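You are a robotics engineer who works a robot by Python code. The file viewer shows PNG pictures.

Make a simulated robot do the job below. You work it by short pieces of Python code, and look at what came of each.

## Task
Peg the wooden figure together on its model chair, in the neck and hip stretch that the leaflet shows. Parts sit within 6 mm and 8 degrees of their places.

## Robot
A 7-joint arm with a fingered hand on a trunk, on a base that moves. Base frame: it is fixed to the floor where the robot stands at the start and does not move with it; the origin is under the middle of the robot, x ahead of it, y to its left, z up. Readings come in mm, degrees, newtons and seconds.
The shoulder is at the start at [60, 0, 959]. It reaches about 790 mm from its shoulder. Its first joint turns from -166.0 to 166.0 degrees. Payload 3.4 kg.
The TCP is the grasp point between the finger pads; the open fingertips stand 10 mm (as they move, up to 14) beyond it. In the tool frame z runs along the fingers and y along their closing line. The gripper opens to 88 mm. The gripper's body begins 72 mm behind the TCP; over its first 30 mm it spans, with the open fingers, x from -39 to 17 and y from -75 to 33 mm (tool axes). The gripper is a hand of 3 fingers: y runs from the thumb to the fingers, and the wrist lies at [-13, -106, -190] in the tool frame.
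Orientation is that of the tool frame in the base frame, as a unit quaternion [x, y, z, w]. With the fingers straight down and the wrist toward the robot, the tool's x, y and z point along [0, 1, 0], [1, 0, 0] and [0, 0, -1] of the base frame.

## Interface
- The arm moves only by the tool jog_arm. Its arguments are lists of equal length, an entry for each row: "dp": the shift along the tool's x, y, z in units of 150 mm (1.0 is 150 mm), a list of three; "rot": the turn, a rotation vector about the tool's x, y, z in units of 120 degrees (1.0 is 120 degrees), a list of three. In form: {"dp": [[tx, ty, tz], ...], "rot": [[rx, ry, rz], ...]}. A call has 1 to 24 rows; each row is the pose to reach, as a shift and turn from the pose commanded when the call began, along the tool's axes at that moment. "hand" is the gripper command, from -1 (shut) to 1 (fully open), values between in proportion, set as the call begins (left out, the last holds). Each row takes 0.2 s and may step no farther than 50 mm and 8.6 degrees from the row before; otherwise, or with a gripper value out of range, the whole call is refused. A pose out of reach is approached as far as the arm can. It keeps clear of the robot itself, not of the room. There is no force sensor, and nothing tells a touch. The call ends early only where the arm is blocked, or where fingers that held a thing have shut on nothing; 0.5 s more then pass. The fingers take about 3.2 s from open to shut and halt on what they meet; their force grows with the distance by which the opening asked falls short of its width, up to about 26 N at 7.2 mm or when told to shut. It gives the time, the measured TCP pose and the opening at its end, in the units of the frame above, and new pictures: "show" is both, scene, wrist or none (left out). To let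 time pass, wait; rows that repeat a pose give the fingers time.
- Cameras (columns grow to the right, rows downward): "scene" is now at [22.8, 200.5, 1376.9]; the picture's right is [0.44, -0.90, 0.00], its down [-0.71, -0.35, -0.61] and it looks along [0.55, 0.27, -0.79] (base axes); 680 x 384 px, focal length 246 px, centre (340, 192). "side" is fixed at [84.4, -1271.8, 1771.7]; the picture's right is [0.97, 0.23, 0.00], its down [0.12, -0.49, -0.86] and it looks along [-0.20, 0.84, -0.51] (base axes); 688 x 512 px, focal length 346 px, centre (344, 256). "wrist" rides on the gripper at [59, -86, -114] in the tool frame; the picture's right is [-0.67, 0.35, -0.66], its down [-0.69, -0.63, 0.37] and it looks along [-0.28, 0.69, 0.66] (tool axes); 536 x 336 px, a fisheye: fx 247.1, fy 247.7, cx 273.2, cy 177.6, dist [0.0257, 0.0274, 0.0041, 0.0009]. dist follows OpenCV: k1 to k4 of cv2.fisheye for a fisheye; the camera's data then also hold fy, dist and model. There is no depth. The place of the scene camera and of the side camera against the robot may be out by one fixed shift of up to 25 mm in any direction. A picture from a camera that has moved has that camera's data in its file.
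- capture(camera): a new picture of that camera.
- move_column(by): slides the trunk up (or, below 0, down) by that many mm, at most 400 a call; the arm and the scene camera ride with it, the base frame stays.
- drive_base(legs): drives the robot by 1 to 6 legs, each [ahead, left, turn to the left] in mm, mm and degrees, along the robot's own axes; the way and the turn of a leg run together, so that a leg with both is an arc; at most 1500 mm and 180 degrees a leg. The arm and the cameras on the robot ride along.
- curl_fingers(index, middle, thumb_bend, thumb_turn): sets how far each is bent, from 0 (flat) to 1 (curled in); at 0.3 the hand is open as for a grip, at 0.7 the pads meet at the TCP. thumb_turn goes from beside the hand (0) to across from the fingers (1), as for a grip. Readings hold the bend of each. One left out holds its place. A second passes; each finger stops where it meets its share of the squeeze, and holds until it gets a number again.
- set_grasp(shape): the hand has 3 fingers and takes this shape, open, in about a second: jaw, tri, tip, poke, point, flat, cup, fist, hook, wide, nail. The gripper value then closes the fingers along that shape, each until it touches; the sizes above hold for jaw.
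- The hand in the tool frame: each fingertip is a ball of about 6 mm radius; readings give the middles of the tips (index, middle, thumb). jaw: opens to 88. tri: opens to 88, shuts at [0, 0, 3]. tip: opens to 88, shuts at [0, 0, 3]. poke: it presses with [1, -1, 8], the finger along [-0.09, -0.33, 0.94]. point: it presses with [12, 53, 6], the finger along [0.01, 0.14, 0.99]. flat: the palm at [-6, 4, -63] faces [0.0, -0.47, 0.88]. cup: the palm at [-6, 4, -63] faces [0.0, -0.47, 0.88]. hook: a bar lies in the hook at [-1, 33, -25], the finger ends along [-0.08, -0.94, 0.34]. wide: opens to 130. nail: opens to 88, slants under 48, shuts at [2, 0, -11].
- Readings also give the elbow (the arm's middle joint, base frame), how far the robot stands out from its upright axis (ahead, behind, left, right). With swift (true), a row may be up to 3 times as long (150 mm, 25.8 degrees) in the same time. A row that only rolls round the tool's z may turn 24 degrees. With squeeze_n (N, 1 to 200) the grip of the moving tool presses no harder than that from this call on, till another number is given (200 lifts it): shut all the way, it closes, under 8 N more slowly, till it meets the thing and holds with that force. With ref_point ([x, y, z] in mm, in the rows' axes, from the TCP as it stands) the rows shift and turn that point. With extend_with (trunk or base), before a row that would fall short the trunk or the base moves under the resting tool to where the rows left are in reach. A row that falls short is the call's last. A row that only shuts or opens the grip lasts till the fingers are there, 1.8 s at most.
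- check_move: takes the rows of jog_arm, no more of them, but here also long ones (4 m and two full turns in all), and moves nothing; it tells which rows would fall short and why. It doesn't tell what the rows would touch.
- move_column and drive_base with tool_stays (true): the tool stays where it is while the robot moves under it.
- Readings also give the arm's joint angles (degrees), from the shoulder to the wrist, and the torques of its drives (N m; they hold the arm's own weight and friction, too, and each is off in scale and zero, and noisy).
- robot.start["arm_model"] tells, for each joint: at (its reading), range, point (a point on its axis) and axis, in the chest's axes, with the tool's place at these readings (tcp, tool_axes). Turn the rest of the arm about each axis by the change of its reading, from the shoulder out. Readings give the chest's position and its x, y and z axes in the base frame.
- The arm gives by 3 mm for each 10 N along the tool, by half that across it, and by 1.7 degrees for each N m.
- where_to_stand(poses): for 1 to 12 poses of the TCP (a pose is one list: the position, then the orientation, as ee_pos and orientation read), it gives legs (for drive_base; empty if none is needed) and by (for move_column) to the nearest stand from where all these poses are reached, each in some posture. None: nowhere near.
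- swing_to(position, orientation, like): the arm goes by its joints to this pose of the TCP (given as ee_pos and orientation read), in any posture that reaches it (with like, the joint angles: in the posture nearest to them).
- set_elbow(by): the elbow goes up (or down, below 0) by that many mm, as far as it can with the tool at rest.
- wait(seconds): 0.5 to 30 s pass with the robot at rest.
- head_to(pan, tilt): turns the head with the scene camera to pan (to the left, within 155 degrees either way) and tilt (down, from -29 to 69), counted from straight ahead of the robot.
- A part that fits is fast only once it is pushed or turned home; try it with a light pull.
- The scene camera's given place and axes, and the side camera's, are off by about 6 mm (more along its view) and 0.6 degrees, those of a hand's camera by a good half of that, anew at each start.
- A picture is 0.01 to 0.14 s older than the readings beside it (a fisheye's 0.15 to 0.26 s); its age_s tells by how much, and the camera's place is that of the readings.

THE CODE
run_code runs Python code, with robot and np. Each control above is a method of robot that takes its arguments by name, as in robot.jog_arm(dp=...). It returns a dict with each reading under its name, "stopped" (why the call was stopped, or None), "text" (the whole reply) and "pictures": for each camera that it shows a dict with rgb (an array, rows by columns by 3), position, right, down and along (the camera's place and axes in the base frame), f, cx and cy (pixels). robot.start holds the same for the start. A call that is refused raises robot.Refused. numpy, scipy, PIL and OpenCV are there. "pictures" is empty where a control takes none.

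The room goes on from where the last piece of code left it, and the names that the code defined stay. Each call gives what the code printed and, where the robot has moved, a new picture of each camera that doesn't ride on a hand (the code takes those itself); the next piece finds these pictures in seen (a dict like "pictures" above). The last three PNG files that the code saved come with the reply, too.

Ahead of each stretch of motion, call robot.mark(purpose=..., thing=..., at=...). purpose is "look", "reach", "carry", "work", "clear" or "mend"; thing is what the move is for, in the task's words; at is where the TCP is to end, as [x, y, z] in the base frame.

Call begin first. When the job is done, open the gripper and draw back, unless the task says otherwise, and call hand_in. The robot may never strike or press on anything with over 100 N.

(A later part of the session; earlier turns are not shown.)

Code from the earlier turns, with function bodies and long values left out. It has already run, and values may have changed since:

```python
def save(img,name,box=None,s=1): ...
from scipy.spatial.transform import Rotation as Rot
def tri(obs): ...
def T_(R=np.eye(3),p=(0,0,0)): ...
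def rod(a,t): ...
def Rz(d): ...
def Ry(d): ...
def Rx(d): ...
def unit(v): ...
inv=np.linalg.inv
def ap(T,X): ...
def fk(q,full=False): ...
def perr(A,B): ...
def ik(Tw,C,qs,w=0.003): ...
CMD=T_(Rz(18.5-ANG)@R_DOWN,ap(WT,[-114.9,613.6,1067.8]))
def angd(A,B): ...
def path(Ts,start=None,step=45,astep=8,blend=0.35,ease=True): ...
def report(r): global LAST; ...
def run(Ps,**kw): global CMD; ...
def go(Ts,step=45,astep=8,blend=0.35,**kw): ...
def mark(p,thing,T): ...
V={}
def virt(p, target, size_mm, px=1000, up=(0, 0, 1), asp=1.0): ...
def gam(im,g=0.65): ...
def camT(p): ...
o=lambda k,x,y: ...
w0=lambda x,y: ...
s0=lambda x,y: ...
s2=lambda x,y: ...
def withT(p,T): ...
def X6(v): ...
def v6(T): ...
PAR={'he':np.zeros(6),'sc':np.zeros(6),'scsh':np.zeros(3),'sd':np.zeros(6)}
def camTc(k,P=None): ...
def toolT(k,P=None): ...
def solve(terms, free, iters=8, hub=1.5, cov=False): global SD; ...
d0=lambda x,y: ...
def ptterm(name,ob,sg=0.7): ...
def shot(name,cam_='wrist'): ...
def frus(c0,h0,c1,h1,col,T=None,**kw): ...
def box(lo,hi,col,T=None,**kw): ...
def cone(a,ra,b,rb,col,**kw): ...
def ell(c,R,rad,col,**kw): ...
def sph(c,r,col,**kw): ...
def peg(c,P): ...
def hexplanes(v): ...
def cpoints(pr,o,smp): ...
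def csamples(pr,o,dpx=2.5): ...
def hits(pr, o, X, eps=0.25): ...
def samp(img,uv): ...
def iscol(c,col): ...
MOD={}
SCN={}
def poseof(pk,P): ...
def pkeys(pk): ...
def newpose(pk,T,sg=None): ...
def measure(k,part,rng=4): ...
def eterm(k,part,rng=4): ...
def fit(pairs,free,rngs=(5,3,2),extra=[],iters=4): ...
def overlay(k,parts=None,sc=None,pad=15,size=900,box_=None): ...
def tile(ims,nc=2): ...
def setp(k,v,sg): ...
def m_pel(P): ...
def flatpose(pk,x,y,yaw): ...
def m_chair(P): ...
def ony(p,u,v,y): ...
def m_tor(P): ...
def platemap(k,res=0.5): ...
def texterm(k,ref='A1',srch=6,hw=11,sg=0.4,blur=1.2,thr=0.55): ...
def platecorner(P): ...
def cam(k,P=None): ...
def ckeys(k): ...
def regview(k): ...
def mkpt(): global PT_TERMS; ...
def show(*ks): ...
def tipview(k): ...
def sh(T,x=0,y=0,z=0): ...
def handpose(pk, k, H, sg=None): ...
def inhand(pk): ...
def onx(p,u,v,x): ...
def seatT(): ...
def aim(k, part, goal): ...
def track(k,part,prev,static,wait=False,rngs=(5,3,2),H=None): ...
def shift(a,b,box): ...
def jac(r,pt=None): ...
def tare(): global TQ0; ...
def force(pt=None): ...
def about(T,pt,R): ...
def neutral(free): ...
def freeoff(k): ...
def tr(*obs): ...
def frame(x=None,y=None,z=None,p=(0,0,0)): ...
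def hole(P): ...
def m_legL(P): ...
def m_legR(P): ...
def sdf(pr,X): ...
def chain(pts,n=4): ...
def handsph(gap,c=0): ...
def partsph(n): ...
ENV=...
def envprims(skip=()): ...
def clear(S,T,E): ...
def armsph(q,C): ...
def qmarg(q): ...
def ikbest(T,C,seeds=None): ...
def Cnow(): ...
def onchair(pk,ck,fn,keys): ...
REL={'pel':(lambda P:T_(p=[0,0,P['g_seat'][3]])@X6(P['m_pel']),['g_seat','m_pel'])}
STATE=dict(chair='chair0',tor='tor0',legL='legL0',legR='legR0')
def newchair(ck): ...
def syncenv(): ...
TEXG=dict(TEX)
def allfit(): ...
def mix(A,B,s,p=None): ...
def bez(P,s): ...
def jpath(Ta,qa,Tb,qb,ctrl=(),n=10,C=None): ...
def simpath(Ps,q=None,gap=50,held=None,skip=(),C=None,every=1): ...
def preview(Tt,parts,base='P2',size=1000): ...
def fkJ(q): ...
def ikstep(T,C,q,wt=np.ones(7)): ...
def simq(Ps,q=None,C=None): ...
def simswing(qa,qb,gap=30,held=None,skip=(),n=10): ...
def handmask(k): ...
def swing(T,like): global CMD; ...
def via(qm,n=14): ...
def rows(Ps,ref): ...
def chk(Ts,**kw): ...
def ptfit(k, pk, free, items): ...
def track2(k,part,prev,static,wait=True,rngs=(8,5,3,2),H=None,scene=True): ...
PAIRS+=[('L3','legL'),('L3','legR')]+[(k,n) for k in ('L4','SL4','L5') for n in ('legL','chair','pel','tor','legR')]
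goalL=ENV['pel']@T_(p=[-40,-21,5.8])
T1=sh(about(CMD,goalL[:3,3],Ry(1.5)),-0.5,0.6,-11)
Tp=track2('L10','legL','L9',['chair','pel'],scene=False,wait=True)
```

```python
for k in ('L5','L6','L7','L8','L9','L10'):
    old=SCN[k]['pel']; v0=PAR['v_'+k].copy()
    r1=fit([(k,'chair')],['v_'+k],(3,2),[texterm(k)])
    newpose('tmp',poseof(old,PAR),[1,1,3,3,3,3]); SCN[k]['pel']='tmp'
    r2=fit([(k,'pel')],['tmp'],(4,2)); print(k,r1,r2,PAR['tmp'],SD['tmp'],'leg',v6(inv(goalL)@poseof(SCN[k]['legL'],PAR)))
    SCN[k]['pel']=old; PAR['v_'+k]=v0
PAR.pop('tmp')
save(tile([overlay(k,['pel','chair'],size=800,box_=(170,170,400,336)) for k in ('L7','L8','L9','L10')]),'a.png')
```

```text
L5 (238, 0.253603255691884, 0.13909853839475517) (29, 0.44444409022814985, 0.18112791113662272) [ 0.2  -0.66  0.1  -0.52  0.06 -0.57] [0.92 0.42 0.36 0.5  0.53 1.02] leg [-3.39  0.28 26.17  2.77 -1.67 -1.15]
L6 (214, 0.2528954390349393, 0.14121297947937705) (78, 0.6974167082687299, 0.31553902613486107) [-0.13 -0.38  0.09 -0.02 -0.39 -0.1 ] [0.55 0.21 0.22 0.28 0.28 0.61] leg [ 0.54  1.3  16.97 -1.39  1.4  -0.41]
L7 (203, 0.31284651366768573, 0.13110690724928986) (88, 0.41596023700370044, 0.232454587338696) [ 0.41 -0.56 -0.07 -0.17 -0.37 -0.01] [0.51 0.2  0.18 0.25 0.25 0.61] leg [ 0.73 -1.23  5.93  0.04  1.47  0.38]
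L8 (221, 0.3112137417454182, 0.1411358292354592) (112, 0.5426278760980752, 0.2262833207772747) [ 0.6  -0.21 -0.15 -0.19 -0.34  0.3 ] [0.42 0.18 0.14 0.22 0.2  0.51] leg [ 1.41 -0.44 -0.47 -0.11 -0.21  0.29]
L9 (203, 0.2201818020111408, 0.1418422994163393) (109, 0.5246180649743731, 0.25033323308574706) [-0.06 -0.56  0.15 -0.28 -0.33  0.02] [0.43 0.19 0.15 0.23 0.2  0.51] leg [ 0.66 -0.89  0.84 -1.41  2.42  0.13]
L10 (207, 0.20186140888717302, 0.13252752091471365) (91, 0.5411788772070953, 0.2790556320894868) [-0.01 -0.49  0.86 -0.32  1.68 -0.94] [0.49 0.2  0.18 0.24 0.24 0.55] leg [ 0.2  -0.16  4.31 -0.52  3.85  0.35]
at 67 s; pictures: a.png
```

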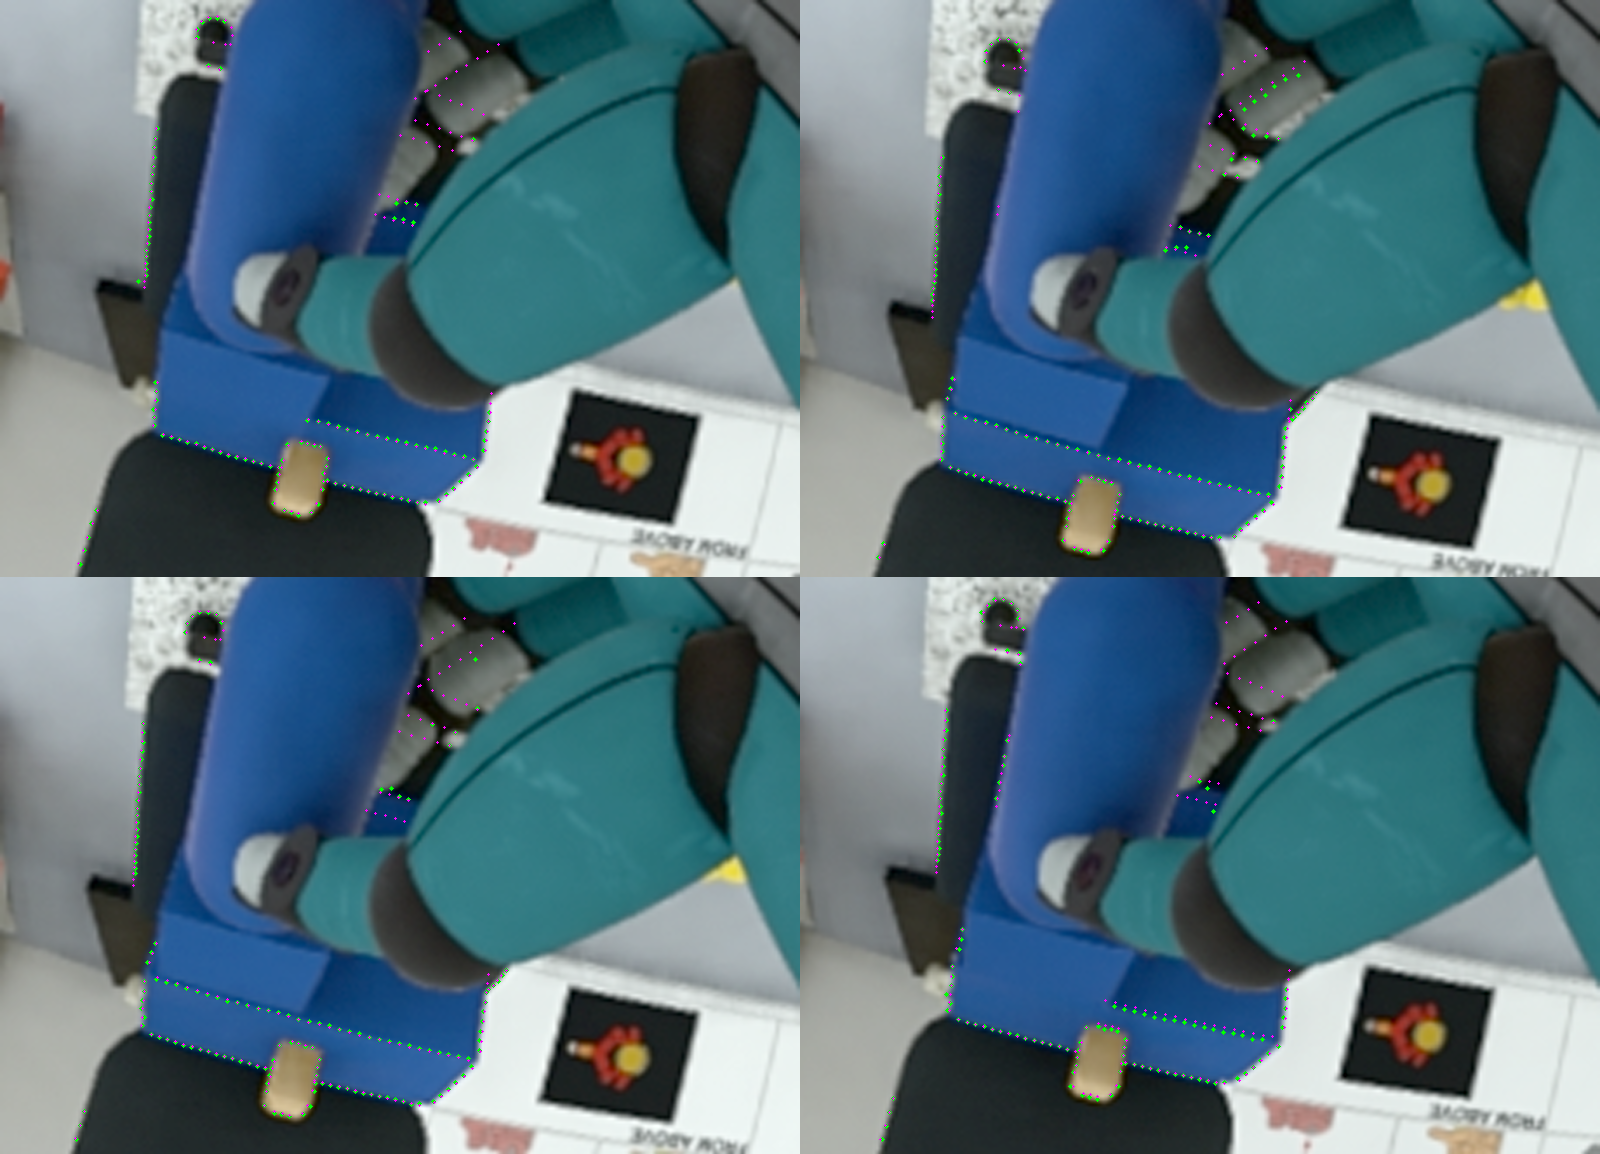

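```python
T1=sh(about(V['L8']['cmd'],goalL[:3,3],Ry(1.0)),-0.5,0,-5)
go([T1],step=4)
print('F',force())
Tp=track2('L11','legL','L10',['chair','pel'],scene=False,wait=False)
print('rel',v6(inv(goalL)@Tp))
go([sh(about(V['L8']['cmd'],goalL[:3,3],Ry(-2.5)),0,0,8.5)],step=4,astep=2)
print('F',force())
Tp=track2('L12','legL','L11',['chair','pel'],scene=False,wait=False)
print('rel',v6(inv(goalL)@Tp))
```

```text
t 68.0 stopped None pos [523.57 425.56 922.2 ] err [ 1.1  -0.82  5.23 -0.36 -0.78 -0.21] gap 18.4 
 q [-88.6, 22.6, -46.4, 106.3, -34.5, 48.4, -78.9] tq [0.42, -3.4, -0.44, -0.5, 1.87, -0.03, 0.15] 
 tips [[4.1, 15.1, 3.0], [-9.2, 11.8, 2.5], [1.1, -20.2, 2.0]] elbow [ 152.76  337.22 1189.5 ]
F [ 0.13  2.04 18.58]
L11 tool err by camera [-0.4  -0.39  4.65 -0.32 -0.79 -0.22]
part fit (224, 1.0125809408234894, 0.4014492204229061) slip [ 0.91 -0.38  5.76  2.13 -5.79 -0.11] sd [0.17 0.11 0.14 0.06 0.13 0.09] 
view fit (314, 0.41929040036075343, 0.193687803686432) tool err [ 0.75 -0.1   5.28 -0.22 -0.87 -0.25] sd [0.24 0.3  0.08 0.07 0.06 0.02]
tips in part [[-52.6, 4.0, -1.1], [-45.5, 14.9, 3.3], [-47.9, 1.2, 33.9]]
rel [ 0.73 -0.3  -0.12  0.07 -0.99  0.26]
t 69.2 stopped None pos [523.42 425.09 927.4 ] err [ 1.16 -1.3   0.08 -0.2   0.07 -0.26] gap 17.7 
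 q [-91.0, 21.8, -48.0, 107.8, -38.0, 47.8, -74.9] tq [-0.87, -6.07, -2.01, -5.92, -0.86, 0.02, -0.05] 
 tips [[3.2, 15.7, 3.1], [-9.0, 13.5, 2.2], [-0.4, -18.3, 1.2]] elbow [ 147.36  338.73 1192.9 ]
F [-0.13  0.14 -0.23]
L12 tool err by camera [ 0.48 -1.94 -0.1  -0.05  0.08 -0.19]
part fit (207, 0.990614123973867, 0.5503643726740481) slip [-0.84  0.92 -3.78  1.34  3.68  0.29] sd [0.16 0.12 0.18 0.06 0.13 0.09] 
view fit (318, 0.45665327605563916, 0.2148807590147806) tool err [ 0.89 -0.9  -2.06 -0.18  0.49 -0.27] sd [0.24 0.3  0.08 0.07 0.06 0.02]
tips in part [[-51.3, 4.1, -1.2], [-45.4, 14.5, 2.2], [-49.4, 3.4, 33.0]]
rel [ 0.49 -0.19  1.01  1.35  0.55  0.58]
at 69 s; pictures: scene, side
```

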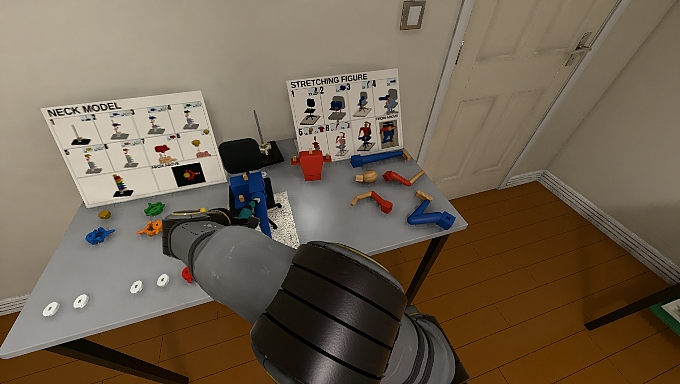

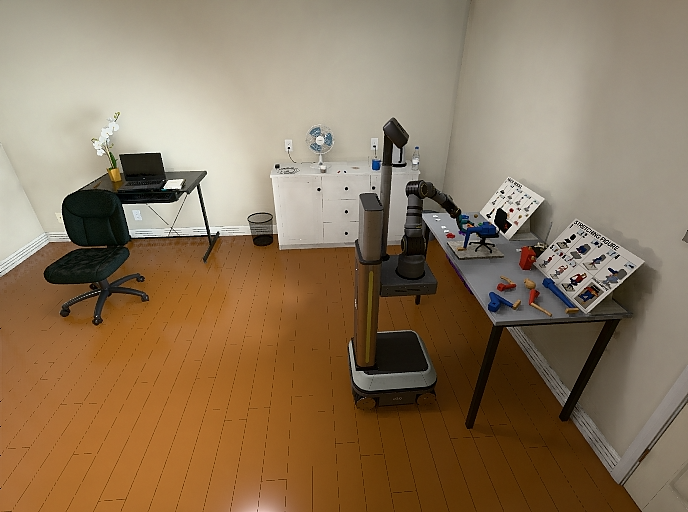

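```python
from scipy.spatial import ConvexHull
def com(n):
    qs=[q for q in MOD[n](PAR) if not q.get('hole')]; S=partsph(n); lo=(S[:,:3]-S[:,3:]).min(0)-8; hi=(S[:,:3]+S[:,3:]).max(0)+8
    X=np.stack(np.meshgrid(*[np.arange(a,b,2.) for a,b in zip(lo,hi)]),-1).reshape(-1,3); m=np.min([sdf(q,X) for q in qs],0)<0
    return X[m].mean(0),m.sum()*8/1000
def support(n,d):
    S=partsph(n); return (S[:,:3]@d+S[:,3]).max()
cR,vol=com('legR'); print(cR,vol,com('legL'))
from scipy.optimize import minimize
SR=partsph('legR')
def hgt(a): d=unit([a[0],a[1],-1]); return (SR[:,:3]@d+SR[:,3]).max()-cR@d
r_=minimize(hgt,[-.1,.1],method='Nelder-Mead'); dn=unit([*r_.x,-1]); print('down in part',dn,r_.fun)
v=SR[:,:3]@dn+SR[:,3]; print(np.unique(SR[v>v.max()-1.5].round(),axis=0))
Rrest=Rot.align_vectors([[0,0,-1]],[dn])[0].as_matrix()
def restR(x,y,yaw):
    T=T_(Rz(yaw)@Rrest); c=ap(T,[0,0,16]); T[:3,3]=[x-c[0],y-c[1],PAR['zt'][0]+v.max()]; return T
ENV['legL']=goalL@T_(Ry(-2)); goalR=ENV['pel']@T_(p=[-40,21,5.8]); E0=envprims(['legR']); ME=[('me',np.eye(4),MOD['legR'](PAR))]
print(ENV['legR'])
g=PAR['g_legR']; ax=unit(g[4:7]-g[:3])
for s_ in (0.2,0.3,0.4):
  for tl in (0,15,30,40):
    R=rod(ax,np.radians(tl))@frame(x=ax,y=np.cross([0,0,-1],ax))[:3,:3]
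    Gp=T_(R,g[:3]+(g[4:7]-g[:3])*s_)@T_(p=[1.5,2,-2.5]); S=handsph(42)
    print(s_,tl,Gp[:3,2],'self',clear(S,Gp,ME),clear(S[S[:,2]<-12],Gp,ME)[0],'table',clear(S,restR(430,-60,215)@Gp,E0)[0],'put',clear(S,goalR@Gp,E0)[:2],ikbest(goalR@Gp,Cnow()))
ax2=unit(g[4:7]-g[9:12])
for s_ in (0.35,0.45):
  for tl in (-20,0,15):
    R=rod(ax2,np.radians(tl))@frame(x=ax2,y=np.cross([0,0,-1],ax2))[:3,:3]
    Gp=T_(R,g[9:12]+(g[4:7]-g[9:12])*s_)@T_(p=[1.5,1,-2.5]); S=handsph(33)
    print('shin',s_,tl,Gp[:3,2],'self',clear(S,Gp,ME),'table',clear(S,restR(430,-60,215)@Gp,E0)[0],'put',clear(S,goalR@Gp,E0)[:2],ikbest(goalR@Gp,Cnow()))
```

```text
[-46.01   8.91  27.5 ] 140.72 (array([-52.4 ,   0.08,  -7.68]), np.float64(133.536))
down in part [-0.32  0.01 -0.95] 18.285513846904628
[[-117.  -59.   32.    0.]
 [-117.  -56.   32.    0.]
 [-117.  -53.   32.    0.]
 [-117.  -51.   32.    0.]
 [-116.  -48.   32.    0.]
 [ -80.   55.   34.   13.]
 [ -80.   55.   34.   14.]
 [ -73.   49.   33.   14.]
 [ -67.   43.   31.   14.]
 [ -61.   38.   29.   15.]
 [ -54.   32.   27.   15.]
 [ -48.   26.   25.   15.]
 [ -42.   20.   23.   15.]
 [ -36.   15.   21.   15.]
 [ -29.    9.   19.   15.]
 [ -23.    3.   17.   16.]
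 [ -18.  -17.    0.    0.]
 [ -18.   -8.    0.    0.]
 [ -18.    0.    0.    0.]
 [ -18.    8.    0.    0.]
 [ -18.   17.    0.    0.]]
[[ -0.79  -0.57   0.21 423.87]
 [ -0.58   0.81   0.04 -85.16]
 [ -0.2   -0.09  -0.98 816.98]
 [  0.     0.     0.     1.  ]]
0.2 0 [-0.16  0.15 -0.98] self (2.6, 'me', [0.0, -34.0, -18.0]) 2.6 table 2.4 put (14.5, 'legL') (array([ 24.,  25.,  54.,  95.,   7.,  39., -26.]), 437)
0.2 15 [-0.33 -0.05 -0.94] self (2.7, 'me', [0.0, -27.0, 3.0]) 8.2 table 7.1 put (9.9, 'pel') (array([ -5.,  29.,  26.,  77.,   8.,  60., -23.]), 490)
0.2 30 [-0.48 -0.24 -0.84] self (2.7, 'me', [0.0, -27.0, 3.0]) 10.1 table -0.3 put (4.4, 'chair') (array([-11.,  44.,  28.,  54.,  -5.,  83., -15.]), 541)
0.2 40 [-0.56 -0.36 -0.75] self (2.7, 'me', [0.0, -27.0, 3.0]) 10.1 table -4.9 put (0.4, 'chair') (array([-25.,  59.,   7.,  25.,   5., 104., -18.]), 573)
0.3 0 [-0.16  0.15 -0.98] self (-2.7, 'me', [0.0, -34.0, -18.0]) -2.7 table 2.2 put (19.9, 'pel') (array([ 19.,  22.,  48.,  96.,  14.,  39., -29.]), 434)
0.3 15 [-0.33 -0.05 -0.94] self (2.4, 'me', [0.0, -30.0, -8.0]) 3.1 table 6.9 put (14.0, 'chair') (array([ -6.,  28.,  25.,  78.,   9.,  60., -23.]), 488)
0.3 30 [-0.48 -0.24 -0.84] self (2.9, 'me', [0.0, -27.0, 3.0]) 10.2 table -0.5 put (7.4, 'chair') (array([-14.,  42.,  23.,  55.,  -1.,  82., -16.]), 539)
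0.3 40 [-0.56 -0.36 -0.75] self (2.9, 'me', [0.0, -27.0, 3.0]) 10.3 table -5.1 put (3.9, 'chair') (array([-26.,  56.,   7.,  28.,   5., 102., -18.]), 571)
0.4 0 [-0.16  0.15 -0.98] self (-7.6, 'me', [0.0, -32.0, -13.0]) -7.6 table 2.0 put (24.3, 'chair') (array([ 29.,  27.,  64.,  97.,  -1.,  38., -18.]), 431)
0.4 15 [-0.33 -0.05 -0.94] self (-3.1, 'me', [0.0, -30.0, -8.0]) -1.5 table 6.8 put (18.1, 'chair') (array([ -7.,  27.,  24.,  79.,  10.,  60., -22.]), 485)
0.4 30 [-0.48 -0.24 -0.84] self (-0.6, 'me', [0.0, -27.0, 3.0]) 6.2 table -0.6 put (12.8, 'chair') (array([-13.,  42.,  27.,  56.,  -4.,  82., -14.]), 537)
0.4 40 [-0.56 -0.36 -0.75] self (1.4, 'me', [0.0, -27.0, 3.0]) 10.4 table -5.3 put (10.5, 'chair') (array([-26.,  55.,   7.,  31.,   5., 101., -17.]), 569)
shin 0.35 -20 [ 0.35 -0.06 -0.94] self (4.3, 'me', [0.0, -22.0, 3.0]) table -0.3 put (21.2, 'legL') (array([-41.,  -3.,   6., 124., -74.,  39.,  93.]), 333)
shin 0.35 0 [ 0.01 -0.09 -1.  ] self (4.3, 'me', [0.0, -22.0, 3.0]) table 6.1 put (18.7, 'legL') (array([-51.,   4., -10., 107., -35.,  46.,  54.]), 397)
shin 0.35 15 [-0.25 -0.1  -0.96] self (2.1, 'me', [6.0, 22.0, 3.0]) table 11.5 put (14.7, 'legL') (array([-86.,  21., -61.,  92.,   6.,  59.,  22.]), 446)
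shin 0.45 -20 [ 0.35 -0.06 -0.94] self (3.9, 'me', [0.0, -22.0, 3.0]) table -1.4 put (29.3, 'legL') (array([-45.,  -2.,   3., 122., -74.,  40.,  94.]), 338)
shin 0.45 0 [ 0.01 -0.09 -1.  ] self (-1.7, 'me', [6.0, 22.0, 3.0]) table 5.0 put (25.8, 'legL') (array([-56.,   5., -15., 106., -34.,  46.,  55.]), 401)
shin 0.45 15 [-0.25 -0.1  -0.96] self (-4.6, 'me', [6.0, 22.0, 3.0]) table 10.5 put (22.5, 'legL') (array([-87.,  23., -61.,  91.,   7.,  59.,  22.]), 451)
at 69 s; pictures: none, as the robot has not moved
```

```python
print('platform corner',tri([(cam('L4'),290/2.5,165/2.5),(cam('D0'),437,293)]),tri([(cam('S2'),293,348),(cam('D0'),425,258)]))
Hn=inhand('legL_L12'); Tn=goalL@inv(Hn); S=handsph(44,-1); Ea=envprims()
for d in ([0,1,0],[-.3,1,0],[-.6,1,0],-Tn[:3,2]):
    print(d,[clear(S,sh(Tn,*(unit(d)*s_)),Ea)[:2] for s_ in (0,10,20,35,50,70)])
TR=ENV['legR']; cb=ap(TR,[-5,0,15])
yv=-TR[:3,1]; zv=unit(np.cross([0,0,1],yv)); zv=rod(yv,np.radians(-5))@zv; print(zv)
G1=frame(y=yv,z=zv,p=cb)@T_(p=[1,3,-2.5]); H1=inv(G1)@TR
print('pick',clear(handsph(56),G1,E0),ikbest(G1,Cnow()))
for yaw in (150,160,170):
    T2=restR(428,-30,yaw); G2=T2@inv(H1); print(yaw,G2[:3,2],G2[:3,1],clear(handsph(50),G2,E0),ikbest(G2,Cnow()),ap(G2,[[60,-90,-116],[-13,-106,-190]]))
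```

```text
platform corner (array([226.35,  82.06, 763.36]), [[0.4, 1.5], [-0.6, -0.1]]) (array([250.61, 403.57, 766.69]), [[0.1, -4.5], [-1.5, 0.2]])
[0, 1, 0] [(0.3, 'legL'), (8.0, 'legL'), (12.7, 'chair'), (12.3, 'chair'), (12.0, 'chair'), (14.0, 'chair')]
[-0.3, 1, 0] [(0.3, 'legL'), (7.6, 'legL'), (12.8, 'legL'), (22.4, 'chair'), (26.3, 'chair'), (32.6, 'chair')]
[-0.6, 1, 0] [(0.3, 'legL'), (5.8, 'legL'), (11.1, 'legL'), (19.2, 'legL'), (29.8, 'legL'), (46.7, 'legL')]
[-0.86  0.5   0.11] [(0.3, 'legL'), (1.0, 'legL'), (1.6, 'legL'), (4.0, 'legL'), (13.4, 'legL'), (30.3, 'legL')]
[ 0.82  0.57 -0.09]
pick (11.0, 'room', [-9.0, 29.0, -52.0]) (array([112.,  63.,  37., 114., -97., -57.,  94.]), 373)
150 [ 0.87 -0.5  -0.04] [0.5  0.87 0.01] (4.2, 'room', [6.0, 29.0, -43.0]) (array([ 85.,  44.,  12., 133., -83., -80., -86.]), 293) [[283.99 -46.83 743.3 ]
 [214.07 -25.33 818.87]]
160 [ 0.94 -0.34 -0.04] [0.34 0.94 0.01] (4.7, 'room', [6.0, 29.0, -43.0]) (array([ 79.,  45.,   6., 126., -92., -85., -79.]), 325) [[289.1  -71.58 743.3 ]
 [216.51 -62.55 818.87]]
170 [ 0.98 -0.17 -0.04] [0.17 0.98 0.01] (4.9, 'room', [6.0, 33.0, -33.0]) (array([  83.,   48.,    9.,  117., -105.,  -86.,  -72.]), 359) [[298.43 -95.07 743.3 ]
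 [225.38 -98.78 818.87]]
at 69 s; pictures: none, as the robot has not moved
```

```python
N=sh(CMD,0,0,-2.5)
r1=sh(N,-20,45,0); r2=sh(N,-45,65,70)
pre1=sh(G1@T_(p=[0,0,-60]),0,0,15)
qr=simq(path([r1,r2],N))[0]; print(qr)
T2=restR(428,-30,160); G2=T2@inv(H1)
for seed in ([112,63,37,114,-97,-57,94],[100,55,20,114,83,60,-86],[70,50,-10,114,-100,-70,94]):
    qp,e=ik(pre1,Cnow(),np.array(seed,float)); print('---',qp,e)
    WA=[r1,r2]+jpath(r2,qr,pre1,qp,[[520,380,1150],[480,-60,1000]])
    q=simpath(path(WA+[G1],N),None,50,every=3)
```

```text
[-97.  21. -44.  94. -34.  66. -78.]
--- [ 116.23   58.23   33.67  109.59 -103.45  -63.78  104.08] 8.40507680741226e-05
0 [511. 451. 925.] [-92.  25. -46. 105. -36.  50. -74.] 0.0 hand (18.0, 'legL') arm (165.7, 'legL') 
3 [ 480.  479. 1006.] [-98.  20. -46.  94. -35.  66. -73.] 0.0 hand (60.4, 'legL') arm (268.5, 'room') 
6 [ 490.  420. 1043.] [-101.   11.  -53.   97.  -42.   69.  -53.] 0.0 hand (70.3, 'legL') arm (268.4, 'room') 
9 [ 494.  342. 1058.] [-103.   -7.  -56.  104.  -54.   74.  -32.] 0.0 hand (100.2, 'legL') arm (268.4, 'room') 
12 [ 491.  261. 1054.] [-94. -26. -50. 111. -62.  77. -15.] 0.0 hand (147.3, 'legL') arm (268.5, 'room') 
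15 [ 484.  185. 1038.] [-82. -41. -49. 116. -64.  75.  -4.] 0.0 hand (206.0, 'legL') arm (268.5, 'room') 
18 [ 475.  118. 1016.] [-72. -54. -51. 119. -65.  70.   4.] 0.0 hand (220.7, 'room') arm (268.5, 'room') 
21 [463.  57. 989.] [-62. -66. -57. 121. -64.  63.  10.] 0.0 hand (176.6, 'legR') arm (268.5, 'room') 
24 [449.   3. 958.] [-54. -77. -65. 121. -63.  57.  15.] 0.0 hand (137.5, 'legR') arm (268.5, 'room') 
27 [433. -44. 923.] [-45. -84. -76. 120. -56.  45.  14.] 0.0 hand (96.4, 'legR') arm (236.9, 'legR') 
30 [413. -82. 885.] [-38. -84. -92. 118. -28.  32.  -5.] 0.0 hand (56.0, 'legR') arm (203.5, 'legR') 
33 [ 390. -110.  841.] [ -37.  -84. -111.  112.   22.   33.  -45.] 0.0 hand (28.0, 'legR') arm (197.3, 'legR') 
36 [431. -85. 805.] [ -48.  -84. -123.  114.   54.   35.  -74.] 0.0 hand (4.2, 'legR') arm (148.3, 'legR') 
--- [106.28  53.8   22.84 109.6   84.2   71.74 -77.4 ] 5.562451860212969e-05
0 [512. 451. 925.] [-92.  25. -46. 105. -36.  50. -74.] 0.0 hand (17.9, 'legL') arm (165.6, 'legL') 
3 [ 480.  481. 1004.] [-93.  22. -44.  89. -29.  70. -80.] 0.0 hand (60.4, 'legL') arm (268.5, 'room') 
6 [ 489.  433. 1038.] [-78.  28. -44.  69. -12.  91. -86.] 0.0 hand (68.9, 'legL') arm (268.5, 'room') 
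9 [ 493.  373. 1055.] [-60.  33. -45.  56.   2. 107. -86.] 0.0 hand (88.6, 'legL') arm (268.5, 'room') 
12 [ 493.  306. 1058.] [-28.  28. -15.  54.  -0. 114. -72.] 2.1 hand (118.1, 'legL') arm (268.5, 'room') 
15 [ 489.  237. 1050.] [  8.  27.  18.  58.   0. 114. -58.] 5.0 hand (159.2, 'legL') arm (268.5, 'room') 
18 [ 482.  167. 1033.] [ 35.  32.  33.  59.   5. 114. -49.] 0.0 hand (220.1, 'legL') arm (268.5, 'room') 
21 [ 472.  101. 1009.] [ 50.  33.  29.  64.  17. 109. -47.] 0.0 hand (204.3, 'room') arm (268.5, 'room') 
24 [459.  39. 979.] [ 63.  36.  25.  70.  29. 102. -47.] 0.0 hand (157.5, 'legR') arm (257.0, 'legR') 
27 [443. -15. 945.] [ 75.  38.  22.  78.  40.  94. -49.] 0.0 hand (116.0, 'legR') arm (212.7, 'legR') 
30 [425. -60. 908.] [ 85.  41.  20.  88.  53.  85. -53.] 0.0 hand (72.8, 'legR') arm (193.3, 'legR') 
33 [405. -95. 868.] [ 95.  46.  19.  99.  68.  78. -62.] 0.0 hand (37.7, 'legR') arm (186.9, 'room') 
36 [ 386. -116.  826.] [104.  53.  21. 110.  86.  73. -78.] 0.0 hand (25.6, 'legR') arm (197.7, 'room') 
38 [431. -85. 805.] [100.  56.  24. 114.  93.  68. -86.] 0.0 hand (4.2, 'legR') arm (148.3, 'legR') 
--- [ 83.54  50.36  -1.48 109.59 -82.   -87.37 102.93] 7.55031027227252e-05
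0 [512. 450. 925.] [-92.  25. -46. 105. -36.  50. -74.] 0.0 hand (17.8, 'legL') arm (165.4, 'legL') 
3 [ 480.  481. 1004.] [-98.  19. -46.  95. -36.  65. -73.] 0.0 hand (60.9, 'legL') arm (268.5, 'room') 
6 [ 489.  429. 1040.] [-103.    8.  -53.  100.  -45.   66.  -51.] 0.0 hand (69.0, 'legL') arm (268.4, 'room') 
9 [ 494.  359. 1056.] [-104.  -12.  -52.  109.  -61.   71.  -27.] 0.0 hand (96.8, 'legL') arm (268.4, 'room') 
12 [ 492.  279. 1056.] [-93. -31. -45. 118. -71.  73.  -9.] 0.0 hand (138.8, 'legL') arm (268.5, 'room') 
15 [ 486.  199. 1041.] [-81. -49. -43. 126. -75.  70.   2.] 0.0 hand (198.5, 'legL') arm (268.5, 'room') 
18 [ 476.  125. 1018.] [-70. -64. -47. 130. -77.  65.   8.] 0.0 hand (222.0, 'legR') arm (268.5, 'room') 
21 [463.  59. 989.] [-60. -79. -54. 130. -77.  60.  13.] 0.0 hand (171.6, 'legR') arm (268.5, 'room') 
24 [448.   1. 956.] [-48. -84. -65. 128. -69.  48.  12.] 0.0 hand (130.3, 'legR') arm (268.5, 'room') 
27 [431. -47. 920.] [-40. -84. -80. 124. -51.  35.   4.] 0.0 hand (88.6, 'legR') arm (225.9, 'legR') 
30 [412. -85. 881.] [-36. -84. -95. 119. -18.  28. -18.] 0.0 hand (54.3, 'legR') arm (199.0, 'legR') 
33 [ 390. -111.  840.] [ -38.  -84. -112.  112.   25.   34.  -49.] 0.0 hand (28.6, 'legR') arm (197.2, 'legR') 
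36 [431. -85. 805.] [ -48.  -84. -123.  114.   54.   35.  -74.] 0.0 hand (4.2, 'legR') arm (148.3, 'legR')
at 69 s; pictures: none, as the robot has not moved
```

```python
def jpath(Ta,qa,Tb,qb,ctrl=(),n=10,C=None,dq=np.zeros(7)):
    C=Cnow() if C is None else C
    qa,_=ik(Ta,C,np.array(qa,float)); qb,_=ik(Tb,C,np.array(qb,float))
    return [T_((C@fk(qa+(qb-qa)*s+4*s*(1-s)*np.array(dq)))[:3,:3],bez([Ta[:3,3],*ctrl,Tb[:3,3]],s)) for s in np.linspace(0,1,n+1)[1:-1]]+[Tb]
qp=[106,54,23,110,84,72,-77]
WA=[r1,r2]+jpath(r2,qr,pre1,qp,[[450,400,1120],[440,-60,980]],dq=[0,0,0,0,0,-45,0])
q=simpath(path(WA+[G1],N),None,56,every=3)
u1=sh(G1,0,0,60); u2=sh(G2,0,0,60)
WB=[u1]+jpath(u1,q,u2,[100,50,25,125,100,70,100],[[440,-60,900]])+[G2]
print(); q2=simpath(path(WB,G1),q,25,('legR',H1),['legR'],every=2)
GpR=T_(rod(ax,np.radians(15))@frame(x=ax,y=np.cross([0,0,-1],ax))[:3,:3],g[:3]+(g[4:7]-g[:3])*.27)@T_(p=[1.5,1.5,-2.5])
G3=T2@GpR; print(G3,ikbest(G3,Cnow()))
```

```text
0 [511. 451. 925.] [-92.  25. -46. 105. -36.  50. -74.] 0.0 hand (18.7, 'legL') arm (165.9, 'legL') 
3 [ 475.  478. 1005.] [-97.  17. -45.  94. -32.  67. -77.] 0.0 hand (60.5, 'legL') arm (268.5, 'room') 
6 [ 465.  420. 1034.] [-97.   1. -48.  98. -30.  71. -66.] 0.0 hand (66.8, 'legL') arm (268.5, 'room') 
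9 [ 458.  350. 1042.] [-92. -15. -47. 103. -34.  74. -49.] 0.0 hand (89.1, 'legL') arm (268.5, 'room') 
12 [ 451.  276. 1036.] [-82. -27. -45. 109. -37.  75. -34.] 0.0 hand (132.8, 'legL') arm (268.5, 'room') 
15 [ 444.  203. 1022.] [-72. -34. -48. 111. -36.  75. -24.] 0.0 hand (185.9, 'legL') arm (268.5, 'room') 
18 [ 437.  133. 1001.] [-65. -38. -57. 111. -34.  73. -17.] 0.0 hand (199.0, 'room') arm (268.5, 'room') 
21 [429.  68. 975.] [-60. -43. -69. 109. -30.  70. -11.] 0.0 hand (157.9, 'legR') arm (268.5, 'room') 
24 [421.   9. 946.] [-58. -50. -80. 106. -27.  66.  -6.] 0.0 hand (115.3, 'legR') arm (268.5, 'room') 
27 [411. -40. 914.] [-54. -59. -89. 104. -22.  60.  -3.] 0.0 hand (74.8, 'legR') arm (246.6, 'legR') 
30 [401. -79. 881.] [-46. -73. -95. 106. -18.  50.  -4.] 0.0 hand (44.4, 'legR') arm (217.9, 'legR') 
33 [ 390. -105.  848.] [ -39.  -84. -105.  109.    1.   38.  -22.] 0.0 hand (25.7, 'legR') arm (203.9, 'legR') 
36 [413. -97. 812.] [ -45.  -84. -121.  112.   48.   36.  -67.] 0.0 hand (6.8, 'legR') arm (167.2, 'legR') 
37 [431. -85. 805.] [ -48.  -84. -123.  114.   55.   35.  -74.] 0.0 hand (7.2, 'legR') arm (148.3, 'legR') 

0 [431. -85. 831.] [ -46.  -80. -120.  116.   56.   34.  -72.] 0.0 hand (33.9, 'room') arm (155.0, 'room') ('part', (25.7, 'room'))
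2 [433. -79. 872.] [ -40.  -83. -115.  125.   72.   30.  -85.] 0.0 hand (60.2, 'room') arm (157.0, 'room') ('part', (64.5, 'room'))
4 [435. -68. 880.] [ -38.  -80. -112.  131.   82.   22.  -79.] 0.0 hand (61.8, 'room') arm (164.0, 'room') ('part', (71.3, 'room'))
6 [435. -62. 881.] [ -37.  -72. -109.  134.   85.   17.  -61.] 0.0 hand (63.8, 'room') arm (176.7, 'room') ('part', (63.4, 'room'))
8 [435. -57. 881.] [ -39.  -60. -108.  136.   81.   17.  -36.] 0.0 hand (58.5, 'room') arm (187.5, 'room') ('part', (54.3, 'room'))
10 [435. -54. 880.] [ -42.  -48. -109.  136.   77.   22.   -8.] 0.0 hand (52.9, 'room') arm (195.5, 'room') ('part', (48.8, 'room'))
12 [435. -50. 879.] [ -45.  -38. -112.  136.   73.   28.   16.] 0.0 hand (49.4, 'room') arm (200.7, 'room') ('part', (46.9, 'room'))
14 [435. -47. 877.] [ -49.  -32. -116.  135.   69.   34.   38.] 0.0 hand (48.6, 'room') arm (204.0, 'room') ('part', (47.7, 'room'))
16 [434. -44. 875.] [ -52.  -29. -119.  134.   66.   40.   56.] 0.0 hand (49.8, 'room') arm (203.8, 'room') ('part', (47.0, 'room'))
18 [434. -41. 873.] [ -55.  -29. -122.  133.   65.   44.   73.] 0.0 hand (51.2, 'room') arm (202.1, 'room') ('part', (48.2, 'room'))
20 [433. -37. 870.] [ -57.  -32. -125.  132.   64.   49.   86.] 0.0 hand (52.4, 'room') arm (196.6, 'room') ('part', (47.8, 'room'))
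22 [432. -34. 867.] [ -58.  -34. -127.  131.   66.   53.   97.] 0.0 hand (55.7, 'room') arm (190.5, 'room') ('part', (48.0, 'room'))
24 [432. -31. 863.] [ -58.  -40. -130.  131.   67.   57.  106.] 0.0 hand (59.5, 'room') arm (180.8, 'room') ('part', (53.3, 'room'))
26 [431. -28. 857.] [ -59.  -46. -132.  130.   69.   60.  113.] 0.0 hand (61.6, 'room') arm (170.7, 'room') ('part', (57.0, 'room'))
28 [431. -28. 800.] [ -64.  -58. -139.  126.   66.   58.  107.] 0.0 hand (4.9, 'room') arm (151.1, 'room') ('part', (-0.1, 'room'))
[[  0.48  -0.88   0.03 457.39]
 [ -0.88  -0.48   0.04 -61.21]
 [ -0.02  -0.05  -1.   798.44]
 [  0.     0.     0.     1.  ]] (array([  1.,  46., -40.,  85.,  -2.,  74., 117.]), 468)
at 69 s; pictures: none, as the robot has not moved
```

```python
for d6 in (0,-10,-20):
  for cx in (520,580):
    for cz in (1100,1030):
        WA=[r1,r2]+jpath(r2,qr,pre1,qp,[[cx,380,cz],[cx-40,-60,960]],dq=[0,0,0,0,0,d6,0]); Ps=path(WA+[G1],N)
        print(d6,cx,cz,simq(Ps),min(clear(handsph(50),T,Ea)[0] for T in Ps[3:-3]))
```

```text
0 520 1100 (array([ 52.,  57., -25., 114., 121., 101., -76.]), np.float64(0.0), 0.0) 23.3
0 520 1030 (array([ 49.,  58., -27., 114., 123., 103., -75.]), np.float64(0.0), 0.0) 22.4
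0 580 1100 (array([108.,  60.,  32., 114.,  87.,  62., -86.]), np.float64(6.9), 0.3) 22.6
0 580 1030 (array([ 58.,  55., -18., 114., 117.,  97., -79.]), np.float64(0.0), 0.0) 22.3
-10 520 1100 (array([ 47.,  59., -29., 114., 125., 104., -74.]), np.float64(0.0), 5.1) 23.2
-10 520 1030 (array([ 47.,  58., -29., 114., 124., 104., -75.]), np.float64(0.0), 6.2) 22.2
-10 580 1100 (array([ 50.,  57., -27., 114., 123., 102., -76.]), np.float64(0.0), 4.7) 22.6
-10 580 1030 (array([ 50.,  57., -27., 114., 123., 102., -76.]), np.float64(0.0), 7.7) 22.3
-20 520 1100 (array([ 47.,  59., -29., 114., 125., 104., -74.]), np.float64(0.0), 6.9) 22.6
-20 520 1030 (array([ 48.,  58., -29., 114., 124., 104., -75.]), np.float64(0.0), 7.1) 21.8
-20 580 1100 (array([ 49.,  58., -27., 114., 123., 103., -75.]), np.float64(0.0), 8.2) 22.9
-20 580 1030 (array([ 49.,  58., -27., 114., 123., 103., -75.]), np.float64(0.0), 8.3) 22.6
at 69 s; pictures: none, as the robot has not moved
```

```python
WA=jpath(r2,qr,pre1,qp,[[560,380,1050],[520,-60,960]],dq=[0,0,0,0,0,-20,0])
q=simq(path([r1,r2]+WA+[G1],N))[0]; print(simq(path(WB,G1),q)); chk([r1,r2]+WA+[G1]+WB)
mark('clear','standing (left) leg',r2)
run([N]); run([N],hand=0.0)
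go([r1,r2],step=25)
p=shot('L13'); shot('SL13','scene'); save(p['rgb'],'a.png',None,2.5)
```

```text
(array([ 51.,  48., -21., 126., 100., 102., 102.]), np.float64(0.0), 10.9)
66 rows: every row is in reach
t 69.8 stopped None pos [523.88 425.88 925.9 ] err [ 1.62 -0.5   1.08 -0.09  0.02 -0.15] gap 17.7 
 q [-90.9, 22.1, -47.9, 107.9, -38.0, 47.4, -74.7] tq [-0.03, -5.26, -1.78, -5.63, -0.77, -0.03, -0.03] 
 tips [[3.2, 15.7, 3.1], [-9.0, 13.5, 2.2], [-0.4, -18.3, 1.2]] elbow [ 148.94  336.44 1191.8 ]
t 71.2 stopped None pos [523.88 425.88 925.9 ] err [ 1.62 -0.5   1.08 -0.12  0.1  -0.21] gap 43.6 
 q [-90.9, 22.1, -47.9, 107.9, -38.0, 47.4, -74.7] tq [-0.28, -5.52, -1.75, -5.63, -0.56, 0.02, -0.06] 
 tips [[4.4, 28.0, 3.1], [-8.8, 28.0, 2.7], [-0.2, -29.6, 1.7]] elbow [ 148.94  336.44 1191.8 ]
t 73.0 stopped None pos [479.75 491.51 997.7 ] err [ 2.48  0.12  2.88 -0.12  0.1  -0.21] gap 43.7 
 q [-94.5, 20.9, -42.2, 92.9, -34.4, 66.2, -78.0] tq [-0.69, -6.56, -1.53, -5.87, -0.79, 0.06, -0.04] 
 tips [[4.4, 28.0, 3.1], [-8.8, 28.0, 2.7], [-0.2, -29.6, 1.7]] elbow [ 142.18  335.98 1193.4 ]
L13 tool err by camera [ 1.5   0.34  0.99 -0.16  0.12 -0.14]
at 73 s; pictures: scene, side, a.png
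```

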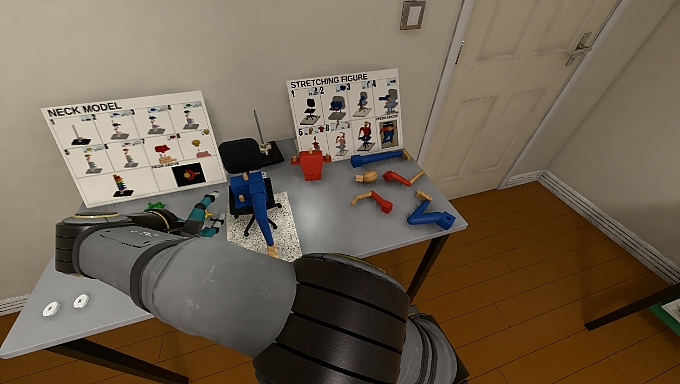

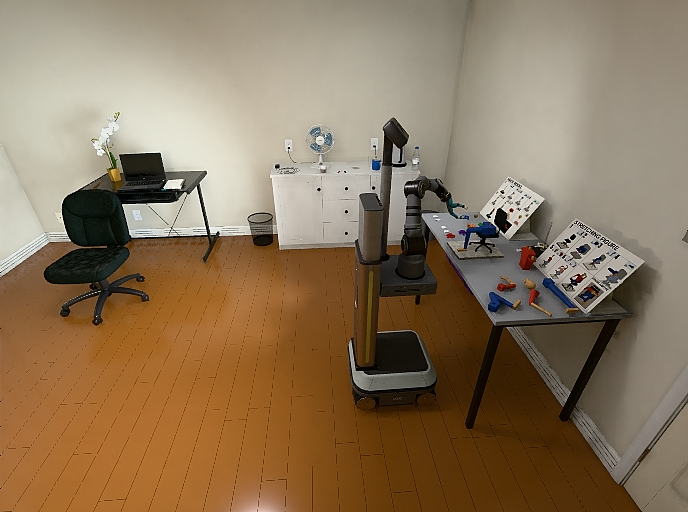

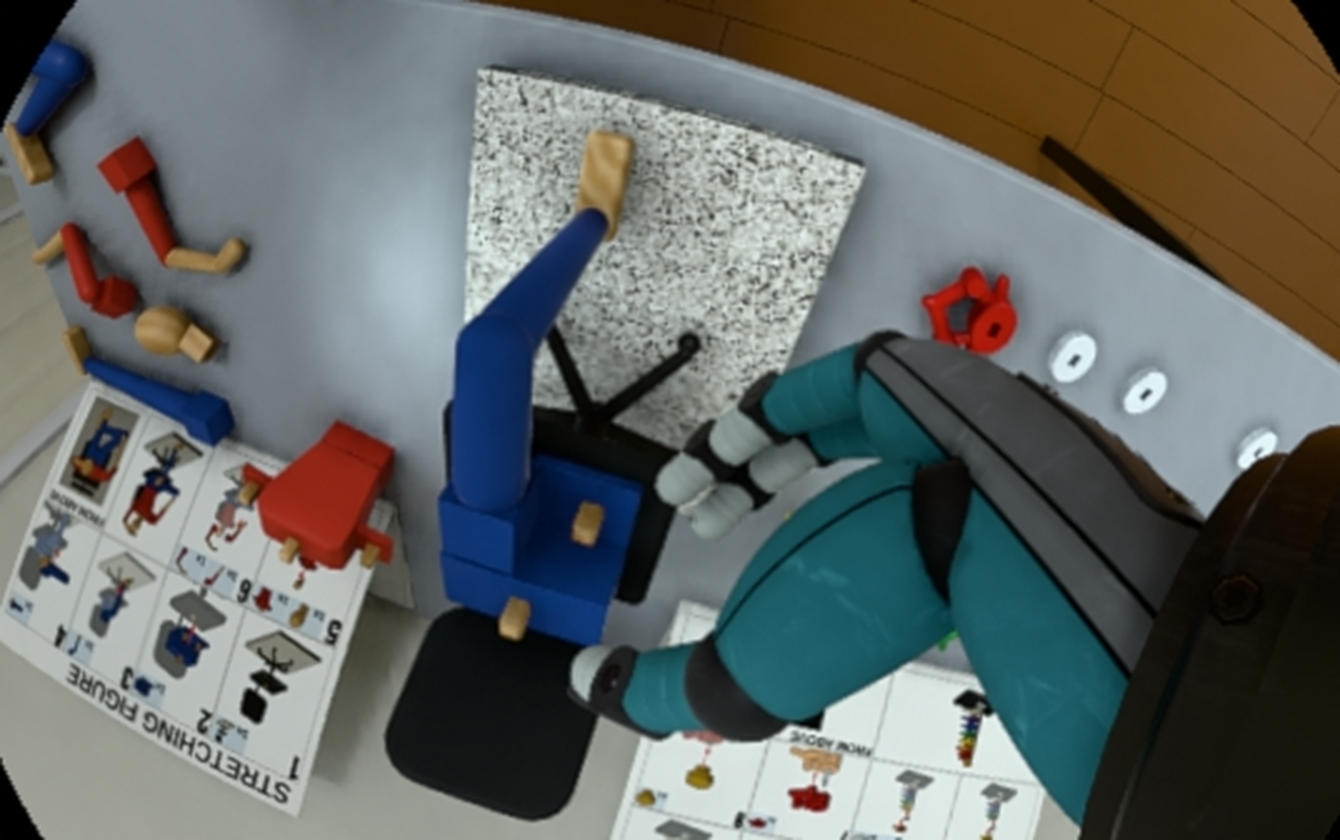

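```python
setp('m_pel2',np.zeros(6),[.7,.7,.5,.3,.3,2]); setp('m_legL',np.zeros(6),[1,1,1,3,3,3])
def relpel(mk): return lambda P:T_(p=[0,0,P['g_seat'][3]])@X6(P[mk])
REL['pel']=(relpel('m_pel2'),['g_seat','m_pel2'])
REL['legL']=(lambda P:relpel('m_pel2')(P)@T_(p=[-40,-21,5.8])@X6(P['m_legL']),['g_seat','m_pel2','m_legL'])
newchair('chair2')
for k in ('L13','SL13'): SCN[k]=dict(STATE)
TEXG['L13']=texterm('L13'); np_=[(k,n) for k in ('L13','SL13') for n in STATE]
print(fit(np_,['v_L13','v_SL13','chair2','m_pel2','m_legL'],(6,4,2),[TEXG['L13']])); PAIRS+=np_
mark('reach','crossed (right) leg',G1)
go(WA,hand=0.35); report(robot.wait(seconds=0.5))
shot('R1'); shot('SR1','scene')
for k in ('R1','SR1'): SCN[k]=dict(STATE)
np_=[('R1','legR')]+[('SR1',n) for n in STATE if n!='legR']
print(fit(np_,['v_R1','v_SR1'],(6,4,2))); PAIRS+=np_
allfit(); allfit(); show('chair2','m_pel2','m_legL','g_hip','g_hole','g_legR','g_footR'); syncenv(); print(ENV['legR'],perr(toolT('R1'),CMD))
save(overlay('R1',box_=(0,0,536,336),size=1340),'a.png')
```

```text
(1109, 0.6341721725727462, 0.2278087961270715)
t 78.3 stopped None pos [467.49 -15.26 918.9 ] err [ 0.99 -3.91  2.3   0.16  0.01 -0.11] gap 56.5 
 q [19.6, 41.6, -52.3, 84.3, 71.3, 100.8, -63.4] tq [-0.78, -8.54, -2.64, -4.89, 0.46, 0.16, 0.02] 
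 tips [[5.0, 35.0, 2.2], [-9.7, 35.1, 2.4], [0.1, -36.5, 1.8]] elbow [ 299.82  132.62 1140.5 ]
t 81.6 stopped None pos [ 381.16 -119.33  825.5 ] err [-0.41  0.06  0.49 -0.11  0.14  0.09] gap 56.5 
 q [61.8, 53.6, -24.6, 109.9, 111.4, 101.4, -72.9] tq [-0.91, -9.18, -1.42, -2.91, 0.37, 0.36, -0.07] 
 tips [[5.0, 35.0, 2.2], [-9.7, 35.1, 2.4], [0.1, -36.5, 1.8]] elbow [ 227.27   11.23 1089.4 ]
t 82.1 stopped None pos [ 381.25 -119.05  825.4 ] err [-0.32  0.34  0.39 -0.04  0.24  0.2 ] gap 56.5 
 q [61.8, 53.6, -24.6, 109.9, 111.4, 101.4, -73.0] tq [-0.42, -8.52, -1.47, -3.12, 0.32, 0.4, -0.06] 
 tips [[5.0, 35.0, 2.2], [-9.7, 35.1, 2.4], [0.1, -36.5, 1.8]] elbow [ 227.27   11.23 1089.4 ]
R1 tool err by camera [-0.04  0.17  2.79  0.07  0.15  0.17]
(441, 0.7046373777064843, 0.285109317632819)
(9462, 0.5664430675289784, 0.23079956876595858)
(9495, 0.5710622344758055, 0.230730913518912)
chair2 [614.1  443.71   1.43] +- [0.64 0.52 0.11]
m_pel2 [-0.09  0.61  0.35 -0.04 -0.33  0.58] +- [0.39 0.19 0.29 0.19 0.2  0.22]
m_legL [ 1.15 -0.73 -0.35 -0.13 -0.82 -0.83] +- [0.44 0.2  0.41 0.21 0.33 0.24]
g_hip [17.74 16.79 32.65] +- [0.09 0.06 0.12]
g_hole [5.14] +- [0.16]
g_legR [-22.83   2.71  16.82  16.23 -80.37  53.    35.18  13.91  12.92 -72.64 -37.67  43.47   8.79] +- [0.97 0.85 0.41 0.14 0.52 0.75 0.61 0.11 0.15 0.64 4.93 0.8  0.26]
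g_footR [-88.87 -57.21  44.48  -0.23  -0.41  -0.99] +- [0.72 0.88 0.91 1.81 1.37 0.97]
[[ -0.78  -0.59   0.22 423.5 ]
 [ -0.6    0.8    0.04 -85.08]
 [ -0.2   -0.09  -0.98 817.48]
 [  0.     0.     0.     1.  ]] [1.13 0.04 1.78 0.19 0.06 0.05]
at 82 s; pictures: scene, side, a.png
```

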